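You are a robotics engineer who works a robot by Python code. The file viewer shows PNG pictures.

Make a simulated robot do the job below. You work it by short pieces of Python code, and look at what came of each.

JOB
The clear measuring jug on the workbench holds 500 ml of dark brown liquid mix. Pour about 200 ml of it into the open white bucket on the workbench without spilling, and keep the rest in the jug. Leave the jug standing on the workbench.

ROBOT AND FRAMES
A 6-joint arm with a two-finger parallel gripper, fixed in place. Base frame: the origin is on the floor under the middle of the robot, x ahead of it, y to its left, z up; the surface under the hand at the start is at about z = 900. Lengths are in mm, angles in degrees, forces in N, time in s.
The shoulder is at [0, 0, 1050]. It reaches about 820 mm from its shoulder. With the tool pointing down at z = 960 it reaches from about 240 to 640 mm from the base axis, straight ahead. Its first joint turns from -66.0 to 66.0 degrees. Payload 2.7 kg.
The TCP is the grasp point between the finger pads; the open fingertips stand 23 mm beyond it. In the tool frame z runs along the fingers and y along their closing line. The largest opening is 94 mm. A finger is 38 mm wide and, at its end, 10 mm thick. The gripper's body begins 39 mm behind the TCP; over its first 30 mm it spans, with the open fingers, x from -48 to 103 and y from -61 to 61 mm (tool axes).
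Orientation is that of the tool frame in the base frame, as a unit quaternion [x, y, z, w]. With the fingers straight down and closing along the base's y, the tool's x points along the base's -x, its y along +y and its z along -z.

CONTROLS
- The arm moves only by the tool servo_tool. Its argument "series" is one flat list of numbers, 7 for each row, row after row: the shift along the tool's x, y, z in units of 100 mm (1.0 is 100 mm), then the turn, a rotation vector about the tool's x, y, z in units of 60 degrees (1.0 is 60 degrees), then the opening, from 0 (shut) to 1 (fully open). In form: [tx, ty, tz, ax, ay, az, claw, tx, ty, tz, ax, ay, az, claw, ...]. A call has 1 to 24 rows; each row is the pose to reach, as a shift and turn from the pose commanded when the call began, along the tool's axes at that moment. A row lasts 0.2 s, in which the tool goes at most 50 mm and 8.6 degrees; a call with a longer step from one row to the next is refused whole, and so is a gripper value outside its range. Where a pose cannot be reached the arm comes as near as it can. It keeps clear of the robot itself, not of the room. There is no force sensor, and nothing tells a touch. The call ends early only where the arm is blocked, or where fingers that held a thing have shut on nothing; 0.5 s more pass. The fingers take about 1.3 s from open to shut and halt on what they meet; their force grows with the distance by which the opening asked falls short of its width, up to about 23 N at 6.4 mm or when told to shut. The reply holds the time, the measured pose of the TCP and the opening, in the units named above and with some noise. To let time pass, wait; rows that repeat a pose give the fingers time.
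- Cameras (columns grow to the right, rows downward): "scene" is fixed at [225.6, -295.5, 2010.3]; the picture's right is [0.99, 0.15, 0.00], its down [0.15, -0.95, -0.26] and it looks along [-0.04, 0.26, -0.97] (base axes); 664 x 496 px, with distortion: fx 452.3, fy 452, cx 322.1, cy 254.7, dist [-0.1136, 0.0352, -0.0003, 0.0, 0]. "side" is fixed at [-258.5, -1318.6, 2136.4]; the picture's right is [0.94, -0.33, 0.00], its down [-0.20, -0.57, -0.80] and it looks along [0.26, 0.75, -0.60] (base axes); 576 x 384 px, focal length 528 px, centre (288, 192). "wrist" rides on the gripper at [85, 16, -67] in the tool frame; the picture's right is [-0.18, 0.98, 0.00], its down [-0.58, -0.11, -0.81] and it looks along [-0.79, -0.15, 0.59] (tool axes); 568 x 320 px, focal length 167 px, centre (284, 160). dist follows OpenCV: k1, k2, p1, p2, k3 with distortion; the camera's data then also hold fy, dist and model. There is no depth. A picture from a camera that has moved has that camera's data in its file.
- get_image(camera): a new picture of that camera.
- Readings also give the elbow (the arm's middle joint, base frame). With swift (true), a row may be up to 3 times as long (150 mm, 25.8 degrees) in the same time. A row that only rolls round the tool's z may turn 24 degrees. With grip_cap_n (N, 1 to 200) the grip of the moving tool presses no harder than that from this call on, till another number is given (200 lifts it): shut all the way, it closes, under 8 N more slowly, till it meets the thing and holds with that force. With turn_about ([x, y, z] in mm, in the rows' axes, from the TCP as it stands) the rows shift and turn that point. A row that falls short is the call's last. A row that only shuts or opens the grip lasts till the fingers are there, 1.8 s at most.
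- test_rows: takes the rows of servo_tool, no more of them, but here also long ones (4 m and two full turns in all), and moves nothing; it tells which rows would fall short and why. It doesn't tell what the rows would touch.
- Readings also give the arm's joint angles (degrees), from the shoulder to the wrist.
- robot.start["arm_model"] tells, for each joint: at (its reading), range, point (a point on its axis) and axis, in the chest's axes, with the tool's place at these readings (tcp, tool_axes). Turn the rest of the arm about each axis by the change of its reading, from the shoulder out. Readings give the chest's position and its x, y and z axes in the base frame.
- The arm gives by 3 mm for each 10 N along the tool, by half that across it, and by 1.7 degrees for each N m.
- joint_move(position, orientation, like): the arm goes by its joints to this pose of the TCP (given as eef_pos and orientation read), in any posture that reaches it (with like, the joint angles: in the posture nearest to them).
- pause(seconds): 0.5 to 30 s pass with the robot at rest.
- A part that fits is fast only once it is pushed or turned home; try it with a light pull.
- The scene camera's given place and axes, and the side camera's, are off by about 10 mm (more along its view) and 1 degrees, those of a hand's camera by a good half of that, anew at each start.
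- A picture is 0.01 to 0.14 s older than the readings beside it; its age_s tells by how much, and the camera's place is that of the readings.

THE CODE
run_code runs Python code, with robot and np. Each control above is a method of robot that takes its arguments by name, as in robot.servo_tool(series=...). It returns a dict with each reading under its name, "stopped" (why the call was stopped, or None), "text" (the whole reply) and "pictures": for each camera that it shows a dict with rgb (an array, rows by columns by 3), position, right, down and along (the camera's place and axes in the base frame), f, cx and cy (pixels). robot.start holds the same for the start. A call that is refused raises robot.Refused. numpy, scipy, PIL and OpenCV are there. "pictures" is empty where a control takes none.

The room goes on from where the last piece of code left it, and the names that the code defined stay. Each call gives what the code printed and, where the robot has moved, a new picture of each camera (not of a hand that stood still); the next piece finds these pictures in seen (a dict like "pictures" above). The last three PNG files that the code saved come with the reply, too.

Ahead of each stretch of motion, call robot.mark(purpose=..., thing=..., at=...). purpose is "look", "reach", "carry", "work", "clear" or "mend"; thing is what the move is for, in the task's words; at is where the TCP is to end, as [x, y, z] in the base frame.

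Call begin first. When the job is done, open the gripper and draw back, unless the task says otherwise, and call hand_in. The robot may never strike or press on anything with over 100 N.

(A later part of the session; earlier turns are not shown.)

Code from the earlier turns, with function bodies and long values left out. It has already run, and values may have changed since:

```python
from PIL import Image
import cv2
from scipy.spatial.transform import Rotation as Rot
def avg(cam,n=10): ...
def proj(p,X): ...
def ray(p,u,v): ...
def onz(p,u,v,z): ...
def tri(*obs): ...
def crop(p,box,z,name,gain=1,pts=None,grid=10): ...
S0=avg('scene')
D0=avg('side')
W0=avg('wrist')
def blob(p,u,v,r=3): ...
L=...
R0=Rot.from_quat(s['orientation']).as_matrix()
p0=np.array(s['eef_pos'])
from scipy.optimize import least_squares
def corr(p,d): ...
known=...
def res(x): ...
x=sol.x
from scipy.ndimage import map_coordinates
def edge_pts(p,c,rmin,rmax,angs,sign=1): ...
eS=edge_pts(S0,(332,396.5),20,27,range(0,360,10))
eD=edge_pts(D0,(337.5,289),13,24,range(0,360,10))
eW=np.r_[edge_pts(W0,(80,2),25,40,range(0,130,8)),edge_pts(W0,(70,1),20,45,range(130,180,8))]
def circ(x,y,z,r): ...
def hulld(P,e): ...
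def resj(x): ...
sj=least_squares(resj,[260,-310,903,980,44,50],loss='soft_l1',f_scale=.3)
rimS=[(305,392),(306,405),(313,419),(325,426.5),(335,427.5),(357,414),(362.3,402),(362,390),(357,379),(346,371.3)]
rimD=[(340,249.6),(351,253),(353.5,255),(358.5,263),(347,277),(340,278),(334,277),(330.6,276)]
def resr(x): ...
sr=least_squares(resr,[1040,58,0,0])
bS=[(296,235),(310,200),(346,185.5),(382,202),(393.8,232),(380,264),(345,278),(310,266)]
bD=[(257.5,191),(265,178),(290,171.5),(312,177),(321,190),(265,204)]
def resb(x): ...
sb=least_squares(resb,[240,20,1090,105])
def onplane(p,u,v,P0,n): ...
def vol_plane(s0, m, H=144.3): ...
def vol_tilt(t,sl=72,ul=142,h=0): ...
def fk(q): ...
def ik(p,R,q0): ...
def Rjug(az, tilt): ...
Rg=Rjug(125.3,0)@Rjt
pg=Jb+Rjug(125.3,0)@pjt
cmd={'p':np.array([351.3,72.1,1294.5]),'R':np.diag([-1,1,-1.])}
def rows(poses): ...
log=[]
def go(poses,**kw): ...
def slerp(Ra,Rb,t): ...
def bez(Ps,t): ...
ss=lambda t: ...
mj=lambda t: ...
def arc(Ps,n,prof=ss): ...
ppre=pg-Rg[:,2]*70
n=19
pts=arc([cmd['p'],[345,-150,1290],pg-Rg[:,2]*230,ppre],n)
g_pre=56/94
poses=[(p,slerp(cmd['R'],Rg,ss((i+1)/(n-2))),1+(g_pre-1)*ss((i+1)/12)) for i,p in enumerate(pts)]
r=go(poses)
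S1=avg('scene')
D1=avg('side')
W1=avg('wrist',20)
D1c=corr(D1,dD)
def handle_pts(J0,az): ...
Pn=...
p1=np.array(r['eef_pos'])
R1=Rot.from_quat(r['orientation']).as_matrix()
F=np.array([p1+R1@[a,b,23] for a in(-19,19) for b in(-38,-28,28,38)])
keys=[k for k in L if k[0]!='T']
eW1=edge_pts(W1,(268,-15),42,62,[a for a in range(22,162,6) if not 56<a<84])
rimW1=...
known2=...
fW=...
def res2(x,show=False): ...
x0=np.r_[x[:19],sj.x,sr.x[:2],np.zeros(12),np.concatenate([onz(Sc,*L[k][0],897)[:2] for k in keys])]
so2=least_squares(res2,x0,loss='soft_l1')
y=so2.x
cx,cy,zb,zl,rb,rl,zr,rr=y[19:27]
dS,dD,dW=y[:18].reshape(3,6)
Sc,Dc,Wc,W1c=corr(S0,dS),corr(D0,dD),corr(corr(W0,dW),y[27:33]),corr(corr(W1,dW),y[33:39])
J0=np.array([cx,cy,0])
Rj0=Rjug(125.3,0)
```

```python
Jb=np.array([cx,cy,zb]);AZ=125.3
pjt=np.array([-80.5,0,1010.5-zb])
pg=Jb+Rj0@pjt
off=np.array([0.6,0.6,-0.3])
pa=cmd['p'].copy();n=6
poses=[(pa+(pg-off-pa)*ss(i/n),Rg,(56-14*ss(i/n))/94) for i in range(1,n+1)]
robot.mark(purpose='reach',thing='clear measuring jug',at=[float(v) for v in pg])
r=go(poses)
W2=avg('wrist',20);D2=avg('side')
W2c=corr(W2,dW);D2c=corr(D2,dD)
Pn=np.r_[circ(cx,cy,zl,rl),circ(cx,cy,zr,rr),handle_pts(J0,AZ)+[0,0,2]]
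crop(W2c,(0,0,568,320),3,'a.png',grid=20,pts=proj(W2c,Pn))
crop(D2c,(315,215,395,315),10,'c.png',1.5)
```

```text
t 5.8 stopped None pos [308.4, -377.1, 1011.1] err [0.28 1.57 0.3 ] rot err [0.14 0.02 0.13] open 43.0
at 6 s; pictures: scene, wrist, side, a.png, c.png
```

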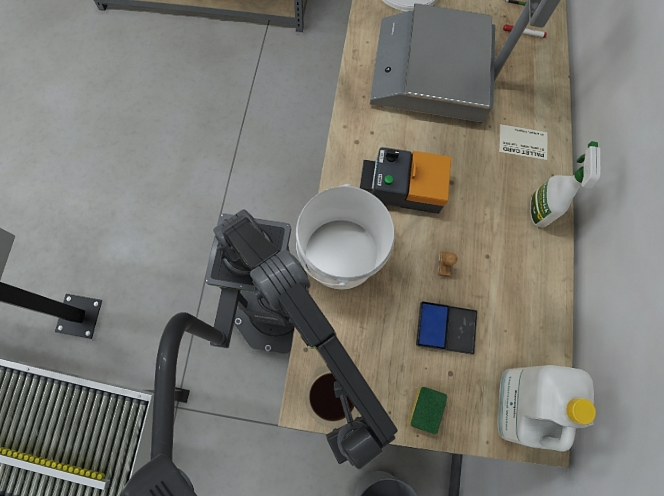

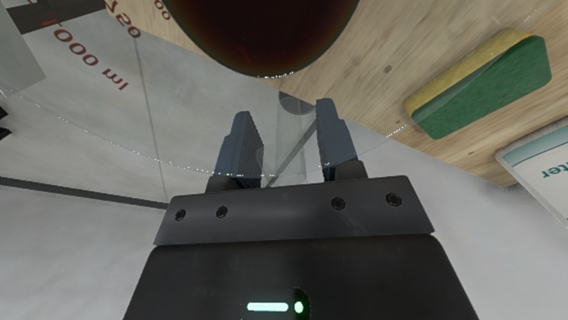

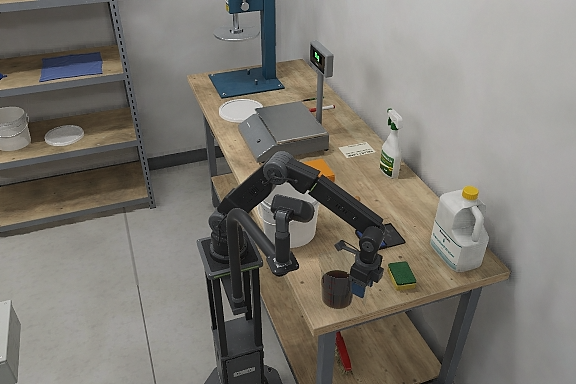

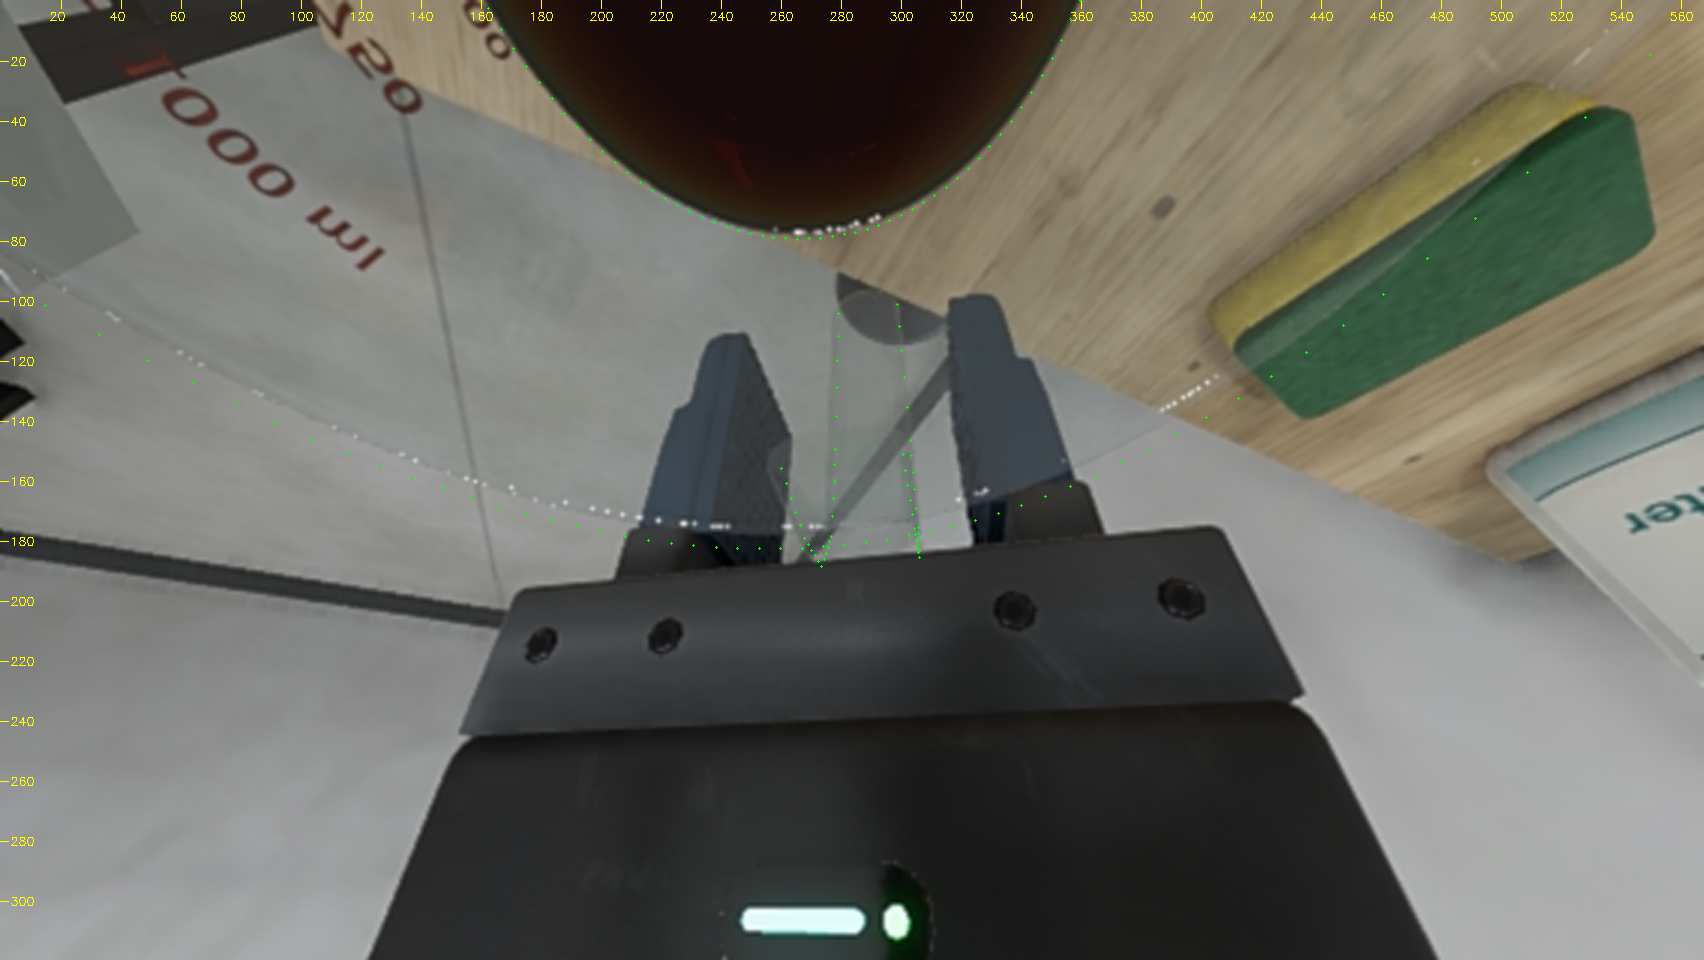

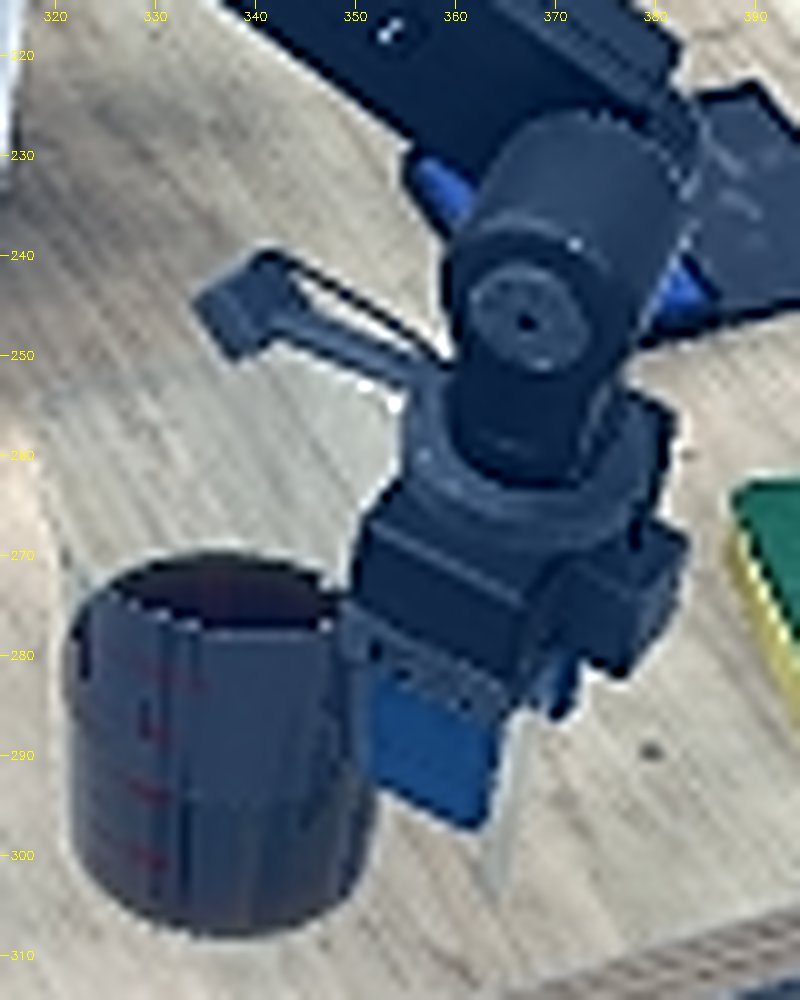

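```python
robot.mark(purpose='reach',thing='clear measuring jug',at=[float(v) for v in pg])
r=go([(cmd['p'],cmd['R'],0.0)])
p_grasp_cmd=cmd['p'].copy(); r_grasp=r
W3=avg('wrist',20);D3=avg('side')
W3c=corr(W3,dW);D3c=corr(D3,dD)
crop(W3c,(0,0,568,320),3,'a.png',grid=20,pts=proj(W3c,Pn))
```

```text
t 7.0 stopped None pos [308.6, -377.2, 1010.9] err [0.48 1.47 0.1 ] rot err [ 0.08 -0.08  0.33] open 21.8
at 7 s; pictures: scene, wrist, side, a.png
```

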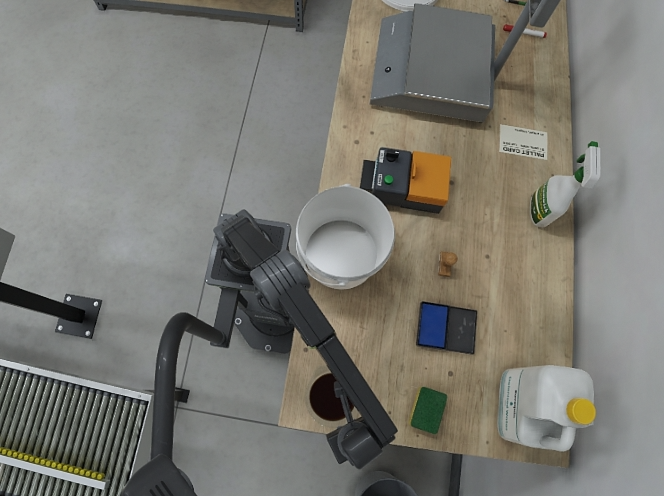

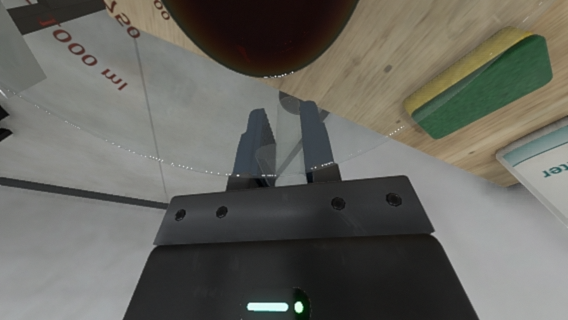

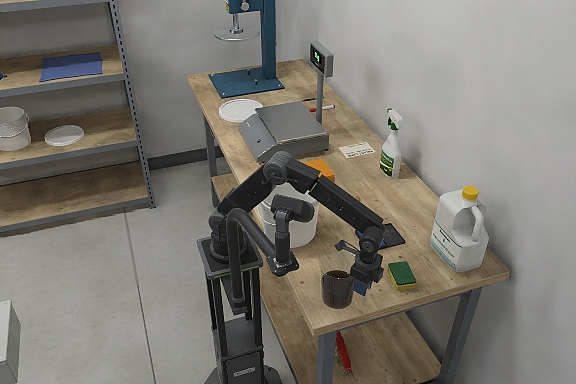

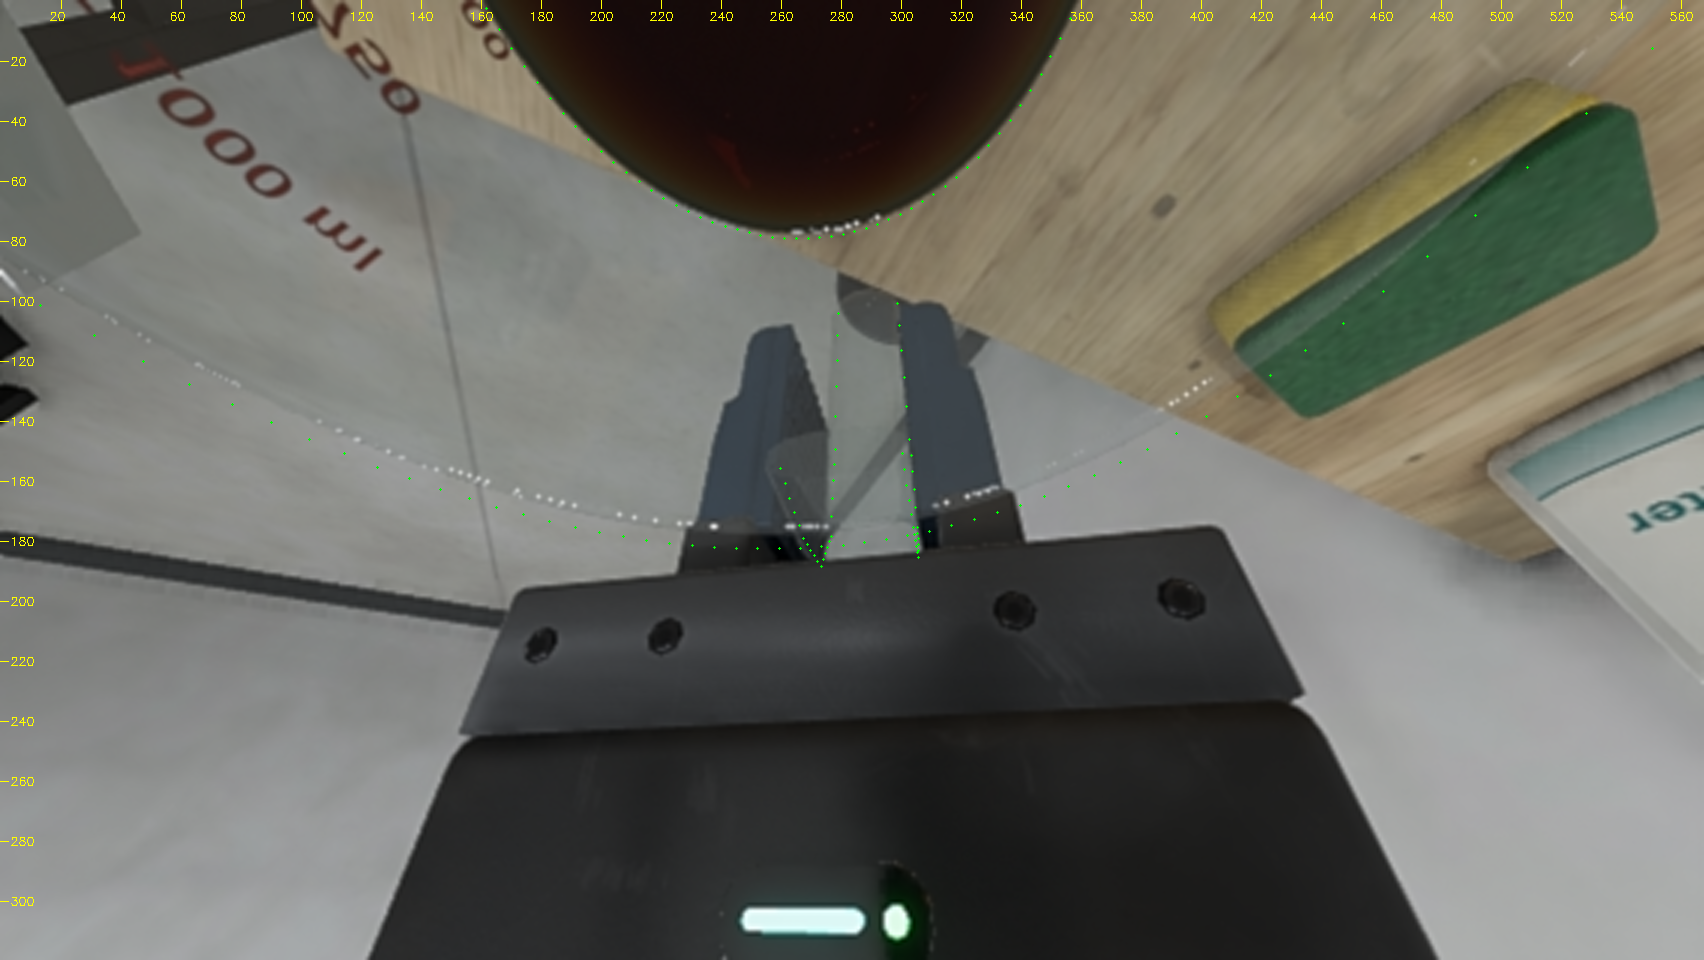

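```python
pa=cmd['p'].copy();n=6
poses=[(pa+np.array([0,3,35])*ss(i/n),Rg,0.0) for i in range(1,n+1)]
robot.mark(purpose='carry',thing='clear measuring jug',at=[325.,-98.,1225.])
r=go(poses)
W4=avg('wrist',20);D4=avg('side');S4=avg('scene')
W4c=corr(W4,dW);D4c=corr(D4,dD)
def blend(A,B,name,z=3):
    a=A['f64'].mean(2);b=B['f64'].mean(2);b=b*a.mean()/b.mean()
    Image.fromarray(cv2.resize(np.clip(np.dstack([a,b,b])*1.4,0,255).astype(np.uint8),None,fx=z,fy=z,interpolation=cv2.INTER_CUBIC)).save(name)
blend(W3,W4,'a.png')
crop(D4c,(305,215,395,315),10,'c.png',1.5)
```

```text
t 8.5 stopped None pos [309.3, -376.9, 1045.2] err [ 1.18 -1.23 -0.6 ] rot err [-0.17 -0.33  0.22] open 21.8
at 8 s; pictures: scene, wrist, side, a.png, c.png
```

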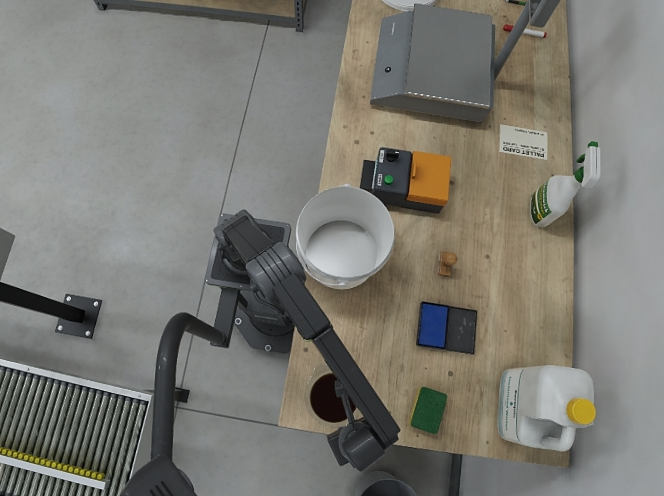

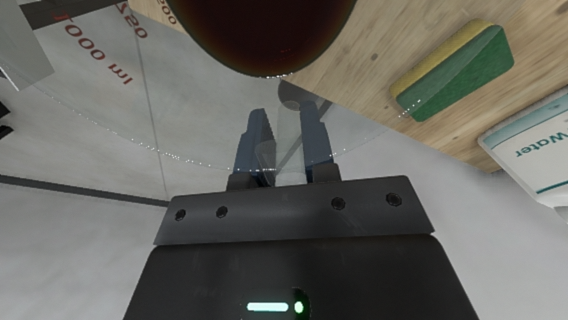

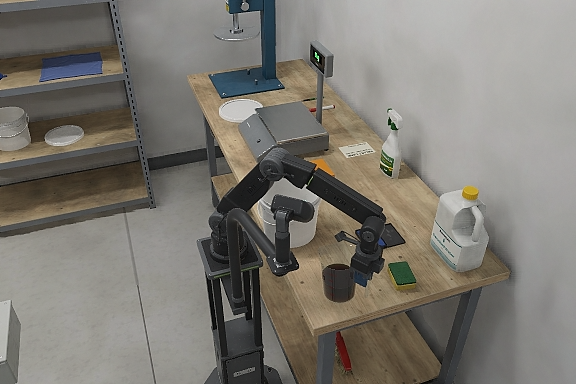

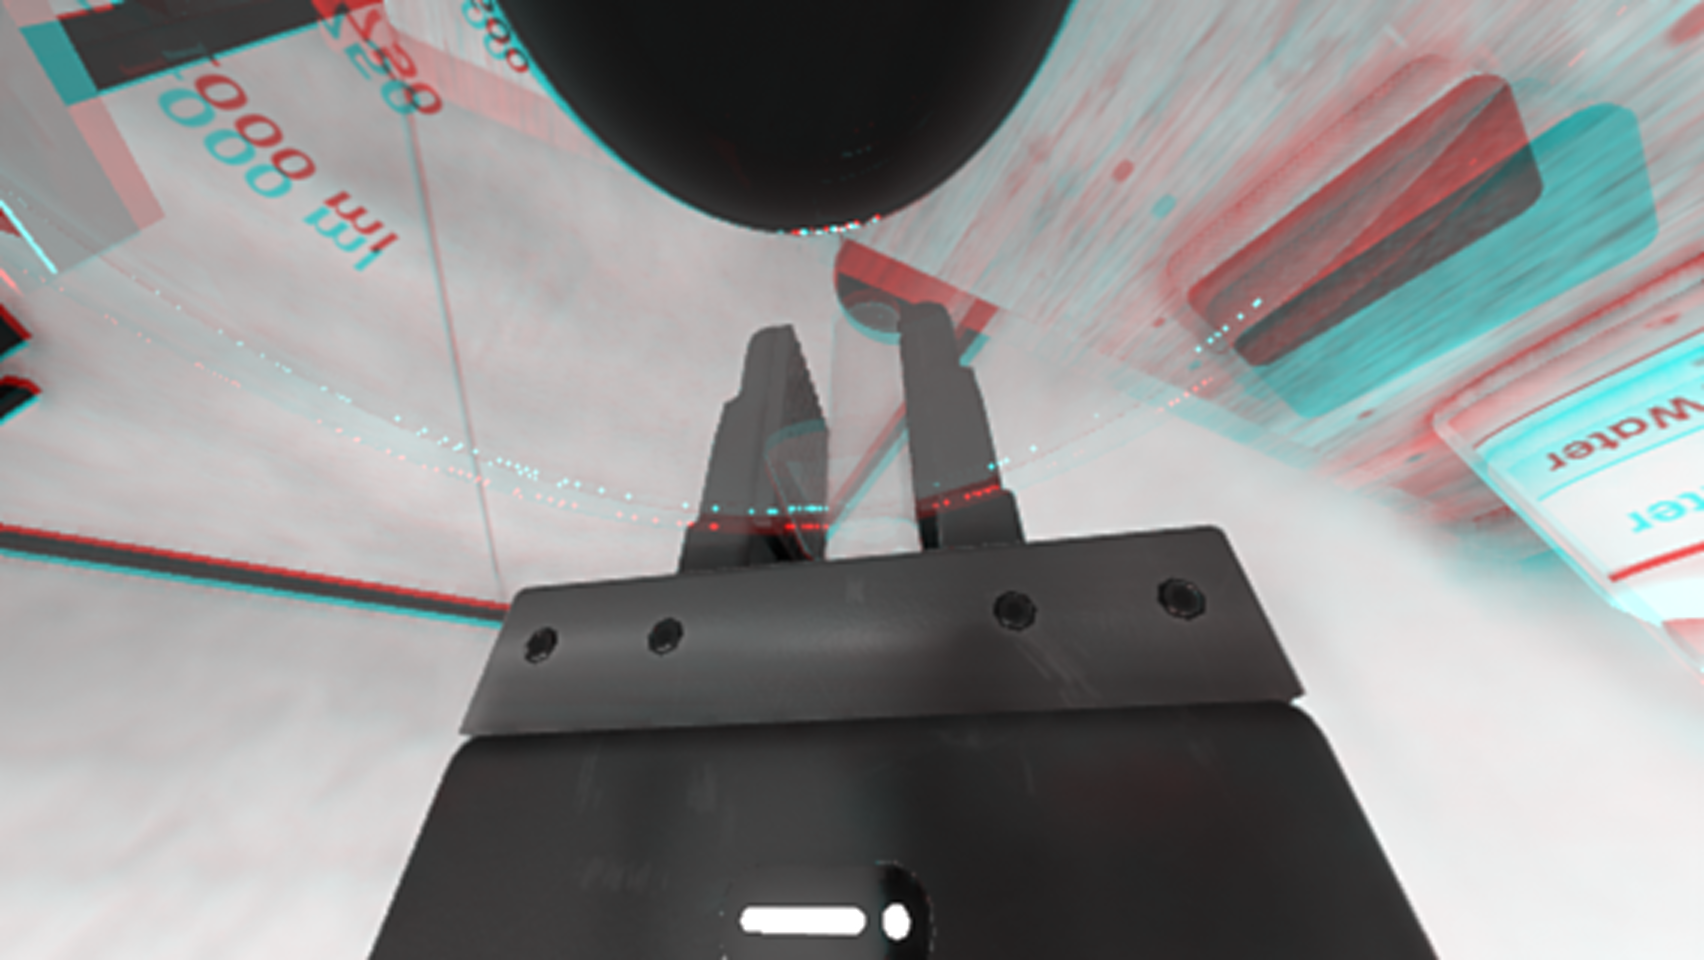

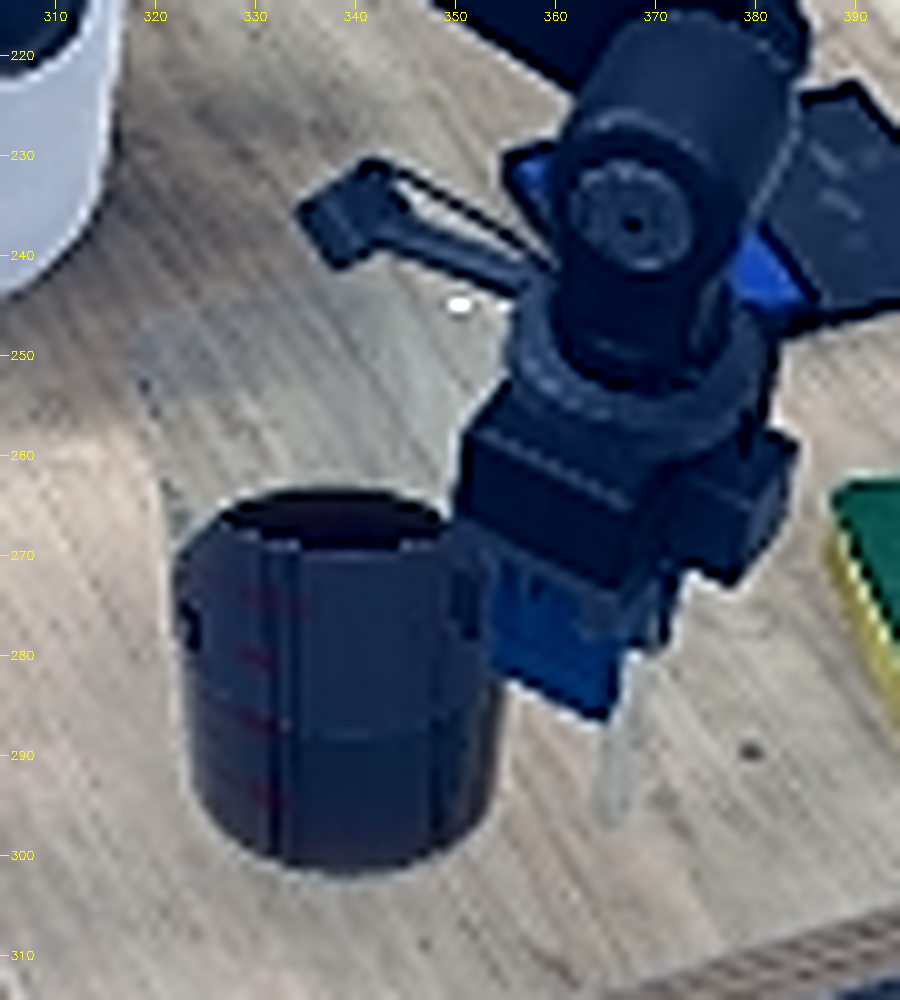

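```python
from scipy.ndimage import gaussian_filter, maximum_filter
def sparks(p,curve,tol=10):
    g=p['f64'].mean(2);d=g-cv2.medianBlur(g.astype(np.float32),5)
    m=(d==maximum_filter(d,3))&(d>18);v,u=np.nonzero(m);e=np.c_[u,v].astype(float)
    dist=np.linalg.norm(e[:,None]-curve[None],axis=2).min(1);return e[dist<tol]
ta=np.radians(np.linspace(95,265,400))
def arcj(u,rad): return np.c_[rad*np.cos(ta),rad*np.sin(ta),u+0*ta]
def curved(curve,e):
    i=np.linalg.norm(e[:,None]-curve[None],axis=2).argmin(1).clip(1,len(curve)-2)
    t=curve[i+1]-curve[i-1];t/=np.linalg.norm(t,axis=1)[:,None];d=e-curve[i];return d[:,0]*t[:,1]-d[:,1]*t[:,0]
cur=proj(W2c,Jb+arcj(zr-zb-2.3,58)@Rj0.T)
rimW2=sparks(W2,cur,5);rimW2=rimW2[rimW2[:,0]>25];print(len(rimW2))
eW2=edge_pts(W2,(262,-20),88,106,[a for a in range(16,168,5) if not 68<a<93])
for k in L: L[k]=list(L[k][:4])+[None]
L['K3'][4]=blob(W2,387.3,68.5,6);L['K6'][4]=blob(W2,470.3,152.5,4);L['K10'][4]=blob(W2,397.5,121.5,3)
def res3(x,show=False):
    cs=[corr(S0,x[0:6]),corr(D0,x[6:12])]+[corr(corr(W,x[12:18]),x[27+6*i:33+6*i]) for i,W in enumerate([W0,W1,W2])]
    zt=x[18];cx,cy,zb,zl,rb,rl,zr,rr=x[19:27]; r=[]
    for j,k in enumerate(keys):
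        X=[x[45+2*j],x[46+2*j],zt]
        for c,o in zip(cs,L[k]):
            if o: r+=list((proj(c,X)[0]-o)/0.3)
    A=[np.array(r)]
    A.append(np.concatenate([(proj(cs[i],X)[0]-o)/0.8 for i,X,o in known2+fW]))
    Pn=np.r_[circ(cx,cy,zb,rb),circ(cx,cy,zl,rl)]
    A.append(np.concatenate([hulld(proj(c,Pn),e)/w for c,e,w in zip(cs,[eS,eD,eW,eW1,eW2],[.5,.5,.8,.5,.5])]))
    Pr=circ(cx,cy,zr,rr);ar=np.array([cx,cy,0])+arcj(zr-.5,rr-1.2)@Rj0.T
    A.append(np.r_[hulld(proj(cs[0],Pr),np.array(rimS))/.6,hulld(proj(cs[1],Pr),np.array(rimD))/.6,curved(proj(cs[3],ar),rimW1)/.8,curved(proj(cs[4],ar),rimW2)/1.5])
    A.append(np.r_[x[0:6]/[7,7,12,.7,.7,.7],x[6:12]/[7,7,12,.7,.7,.7],x[12:18]/[3,3,3,.5,.5,.5],(zt-900)/5,x[27:45]/(([.5]*3+[.1]*3)*3)])
    if show:
        for a in A: print(a.std(),np.abs(a).max())
    return np.concatenate(A)
so3=least_squares(res3,np.r_[y[:39],np.zeros(6),y[39:]],loss='soft_l1');y3=so3.x;res3(y3,True)
print(y3[:18].reshape(3,6),y3[18],y3[19:27],y3[27:45])
cx,cy,zb,zl,rb,rl,zr,rr=y3[19:27];V0=np.pi*(zl-zb)*(rb*rb+rb*rl+rl*rl)/3e3;kk=(rl-rb)/(zl-zb);H=zr-zb;print('vol',V0,kk,H,rb+kk*H)
dS,dD,dW=y3[:18].reshape(3,6);Sc,Dc=corr(S0,dS),corr(D0,dD)
W2c=corr(corr(W2,dW),y3[39:45]);Jb=np.array([cx,cy,zb])
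print('spout',Rj0.T@(tri((Sc,317.8,365.8),(Dc,317.5,254.5))[0]-Jb))
# camera in jug frame at the grasp
camJ=dict(W2c);camJ['position']=Rj0.T@(W2c['position']-Jb)
for k in('right','down','along'):camJ[k]=Rj0.T@W2c[k]
def red(p):
    f=p['f64'];g=(f[...,0]-f[...,1])/(f[...,0]+f[...,1]+10);return np.clip(g-.1,0,.25)
def oncone(c,u,v,w=1.5):
    d=ray(c,u,v);o=c['position'];r0=rb+w+kk*o[2]
    A=d[0]**2+d[1]**2-(kk*d[2])**2;B=2*(o[0]*d[0]+o[1]*d[1]-r0*kk*d[2]);C=o[0]**2+o[1]**2-r0*r0
    return o+d*(-B+np.sqrt(B*B-4*A*C))/2/A
R2=red(W2);msk=np.zeros(R2.shape,bool);msk[25:95,50:135]=1;msk[12:42,112:145]=1;msk[8:24,157:172]=1
msk&=gaussian_filter(R2,2.5)>.008
vv,uu=np.nonzero(msk);TX=np.array([oncone(camJ,u,v) for u,v in zip(uu,vv)]);print(len(TX),TX.min(0),TX.max(0))
piv=np.array([-85,0,120.])
def slipT(q,X):
    return (X-piv)@Rot.from_rotvec([q[3],q[0],q[4]],degrees=True).as_matrix().T+piv+[q[1],q[5],q[2]]
def track(W,q0):
    q=np.array(q0,float);Rn=red(W);e=None
    for sg in(6,3,1.2,1.0):
        A=gaussian_filter(R2,sg)[vv,uu];B=gaussian_filter(Rn,sg)
        if sg<2:
            e=sparks(W,proj(camJ,slipT(q,arcj(H-.5,rr-1.2))),4);e=e[e[:,0]>25]
        def f(q):
            uv=proj(camJ,slipT(q,TX));b=map_coordinates(B,[uv[:,1],uv[:,0]],order=1,mode='nearest')
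            r=(b*A.mean()/max(b.mean(),1e-4)-A)/A.std()*1.5
            if e is not None and len(e): r=np.r_[r,curved(proj(camJ,slipT(q,arcj(H-.5,rr-1.2))),e)/1.5]
            return np.r_[r,q[1:3]/1.,q[3:]/.3]
        so=least_squares(f,q,loss='soft_l1',diff_step=None);q=so.x
    print('slip pitch,dx,dz,roll,yaw,dy',q,'rms',so.fun.std().round(2),len(e));return q
q3=track(W3,np.zeros(6));q4=track(W4,[3,0,0,0,0,0])
```

```text
50
0.5269621279810225 3.4304340714717796
0.7289543481423372 2.4626349255260394
0.7051191474331023 4.338570620692906
0.795727173735305 3.800609346860778
0.6938565964368781 1.938448773543158
[[-0.94 -8.15  8.07  0.61  0.54 -0.44]
 [ 2.48 -5.19  5.63  0.3   0.35  0.4 ]
 [-1.13  1.57 -0.88 -0.39  0.3   0.04]] 898.7386028564791 [ 262.18 -312.55  901.4   966.86   46.89   52.08 1044.81   59.08] [-0.52 -0.7  -0.2   0.19 -0.   -0.    0.25  0.02  0.18 -0.09  0.02 -0.    0.11  0.82 -0.01 -0.03 -0.01  0.  ]
vol 503.97888845827003 0.07928396086592611 143.40869920608168 58.25597683141709
spout [ 72.9    1.29 140.6 ]
1173 [-21.32  53.21  65.36] [ -0.34  58.02 122.28]
slip pitch,dx,dz,roll,yaw,dy [0.02 0.21 0.02 0.08 0.18 0.05] rms 0.33 54
slip pitch,dx,dz,roll,yaw,dy [ 3.32  0.82 -0.31  0.19  0.45 -0.12] rms 0.7 52
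at 8 s; pictures: none, as the robot has not moved
```

```python
Wc=corr(corr(W0,dW),y3[27:33])
bW=edge_pts(W0,(240,-40),62,78,range(42,140,8),-1)
def resb(x):
    Pn=circ(*x);return np.r_[hulld(proj(Sc,Pn),np.array(bS)),hulld(proj(Dc,Pn),np.array(bD)),hulld(proj(Wc,Pn),bW)]
sb=least_squares(resb,sb.x,loss='soft_l1');print(sb.x,sb.fun.std());bx,by,bz,br=sb.x
# tool pose in jug frame at the grasp (from the camera's reported pose, which is steadier than one reading)
Mw=lambda p:np.c_[p['right'],p['down'],p['along']]
pm=np.mean([log[1]['eef_pos'],log[2]['eef_pos']],0);Rm=Rot.from_quat([log[1]['orientation'],log[2]['orientation']]).mean().as_matrix()
pjt0=Rj0.T@(pm-Jb);Rjt0=Rj0.T@Rm;print(pjt0,Rot.from_matrix(Rjt0@np.diag([1,-1,-1.])).as_rotvec(degrees=True))
def jugpose(p,R,q):
    Rs=Rot.from_rotvec([q[3],q[0],q[4]],degrees=True).as_matrix();o=slipT(q,np.zeros((1,3)))[0]
    return p+R@Rjt0.T@(o-pjt0),R@Rjt0.T@Rs
def toolpose(Xw,Xj,Rj,q):
    o,Rr=jugpose(np.zeros(3),np.eye(3),q);R=Rj@Rr.T
    return np.array(Xw)-Rj@Xj-R@o,R
lipj=np.array([72.5,0,141.])
shell=np.concatenate([circ(0,0,u,rb+2+kk*u) for u in np.linspace(-3,H,30)]+[np.linspace([57,0,100],lipj,10),np.linspace([-99,0,28],[-99,0,130],10)])
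def clear(p,R,q):
    o,Rj=jugpose(p,R,q);X=o+shell@Rj.T;rad=np.hypot(X[:,0]-bx,X[:,1]-by)
    return np.hypot(np.clip(np.abs(rad-br)-5,0,None),np.clip(X[:,2]-bz,0,None)).min()
def tiltof(Rj): return np.degrees(np.arctan2(-Rj[2,0],Rj[2,2])),np.degrees(np.arcsin(Rj[2,1]))
sd=Rj0[:,0];Bc=np.array([bx,by,0])
def pourpose(t,q): return toolpose(Bc-45*sd+[0,0,np.interp(t,[30,38,47,57,62],[1163,1146,1131,1119,1114])],lipj,Rjug(AZ,t),q)
pe,Re=pourpose(38,q4);pa=cmd['p'].copy();Ra=cmd['R'].copy();n=24
pts=arc([pa,pa+[0,10,110],pe+[-5,-130,0],pe],n,lambda t:.5*ss(t)+.5*mj(t))
poses=[(p,slerp(Ra,Re,ss((i+1-6)/(n-6))),0.) for i,p in enumerate(pts)]
for p,R,g in poses: print(p.round(),round(tiltof(jugpose(p,R,q4)[1])[0],1),round(clear(p,R,q4)),round(clear(p,R,q4+[6,0,0,0,0,0])))
print([round(clear(*pourpose(t,q4),q4)) for t in (38,44,48,52,57,60)])
print(robot.test_rows(series=rows(poses))['text'])
```

```text
[ 231.99   36.47 1078.53  106.61] 0.49073873628581344
[-79.49  -0.48 109.6 ] [ 0.12 -2.97 -0.22]
[ 308. -376. 1047.] 3.3 176 175
[ 308. -375. 1050.] 3.3 175 175
[ 308. -374. 1056.] 3.3 175 174
[ 308. -373. 1064.] 3.3 173 172
[ 309. -370. 1076.] 3.3 172 170
[ 309. -365. 1089.] 3.3 169 166
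[ 311. -358. 1104.] 3.6 163 161
[ 312. -348. 1120.] 4.5 156 154
[ 315. -334. 1136.] 5.9 145 146
[ 317. -318. 1152.] 7.7 133 134
[ 320. -299. 1166.] 9.8 119 121
[ 323. -279. 1178.] 12.3 104 107
[ 326. -257. 1188.] 15.0 89 93
[ 329. -235. 1196.] 17.8 74 78
[ 331. -214. 1203.] 20.6 61 65
[ 333. -193. 1208.] 23.5 48 53
[ 335. -175. 1211.] 26.3 38 43
[ 336. -158. 1213.] 29.0 29 34
[ 337. -144. 1214.] 31.5 22 27
[ 338. -132. 1215.] 33.6 16 22
[ 338. -124. 1215.] 35.4 13 18
[ 338. -118. 1215.] 36.8 10 16
[ 339. -114. 1215.] 37.7 9 15
[ 339. -113. 1215.] 38.0 9 15
[9, 11, 13, 15, 16, 18]
every row is in reach
at 8 s; pictures: scene, wrist, side
```

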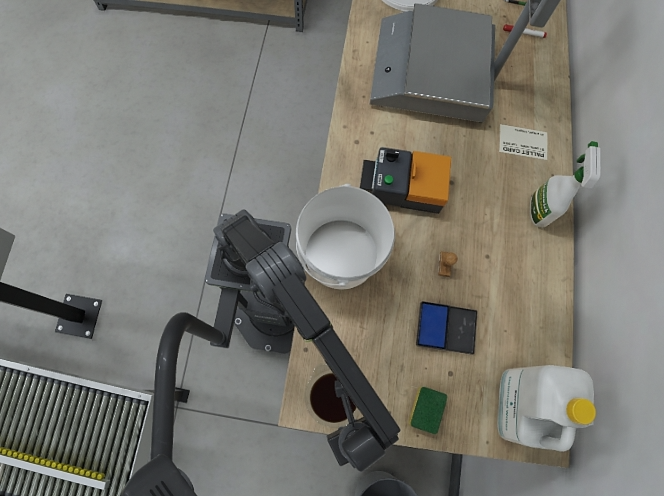

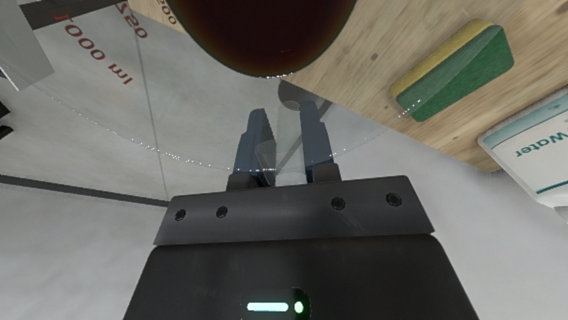

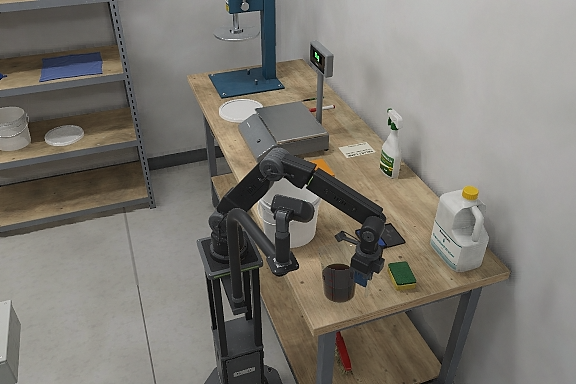

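```python
def pourpose(t,q): return toolpose(Bc-45*sd+[0,0,np.interp(t,[30,38,47,57,62],[1180,1159,1140,1124,1118])],lipj,Rjug(AZ,t),q)
pe,Re=pourpose(33,q4)
pts=arc([pa,pa+[0,10,120],pe+[-5,-130,0],pe],n,lambda t:.5*ss(t)+.5*mj(t))
poses=[(p,slerp(Ra,Re,ss((i+1-6)/(n-6))),0.) for i,p in enumerate(pts)]
print(min(clear(p,R,q4) for p,R,g in poses),[round(clear(*pourpose(t,q4),q4)) for t in (33,38,44,48,52,57,60)])
robot.mark(purpose='carry',thing='clear measuring jug',at=[float(v) for v in pe])
r=go(poses)
def look(r,q,box1=(290,190,430,340),box2=(250,110,390,250)):
    W=corr(avg('wrist',16),dW);D=corr(avg('side',5),dD);S=corr(avg('scene',5),dS)
    q=track(W,q)
    o,Rj=jugpose(np.array(r['eef_pos']),Rot.from_quat(r['orientation']).as_matrix(),q)
    print('tilt,roll',np.round(tiltof(Rj),2),'lip',o+Rj@lipj)
    X=o+np.r_[circ(0,0,0,rb)[::3],circ(0,0,H,rr)[::3],[lipj]]@Rj.T
    crop(S,box1,7,'a.png',pts=proj(S,X));crop(D,box2,7,'b.png',pts=proj(D,X))
    crop(W,(0,0,568,200),3,'c.png',grid=20,pts=proj(camJ,slipT(q,arcj(H-.5,rr-1.2)[::8])))
    return dict(W=W,D=D,S=S,q=q,o=o,Rj=Rj)
K5=look(r,q4)
```

```text
16.592154531924358 [17, 18, 19, 19, 20, 21, 22]
t 13.6 stopped None pos [341.2, -118.2, 1229.6] err [-0.61 -0.3   0.39] rot err [-0.2   0.14  0.05] open 21.9
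slip pitch,dx,dz,roll,yaw,dy [13.37  1.56 -1.18  0.3   0.15  0.07] rms 1.33 17
tilt,roll [42.92 -0.26] lip [ 266.02  -11.22 1147.69]
at 14 s; pictures: scene, wrist, side, a.png, b.png, c.png
```

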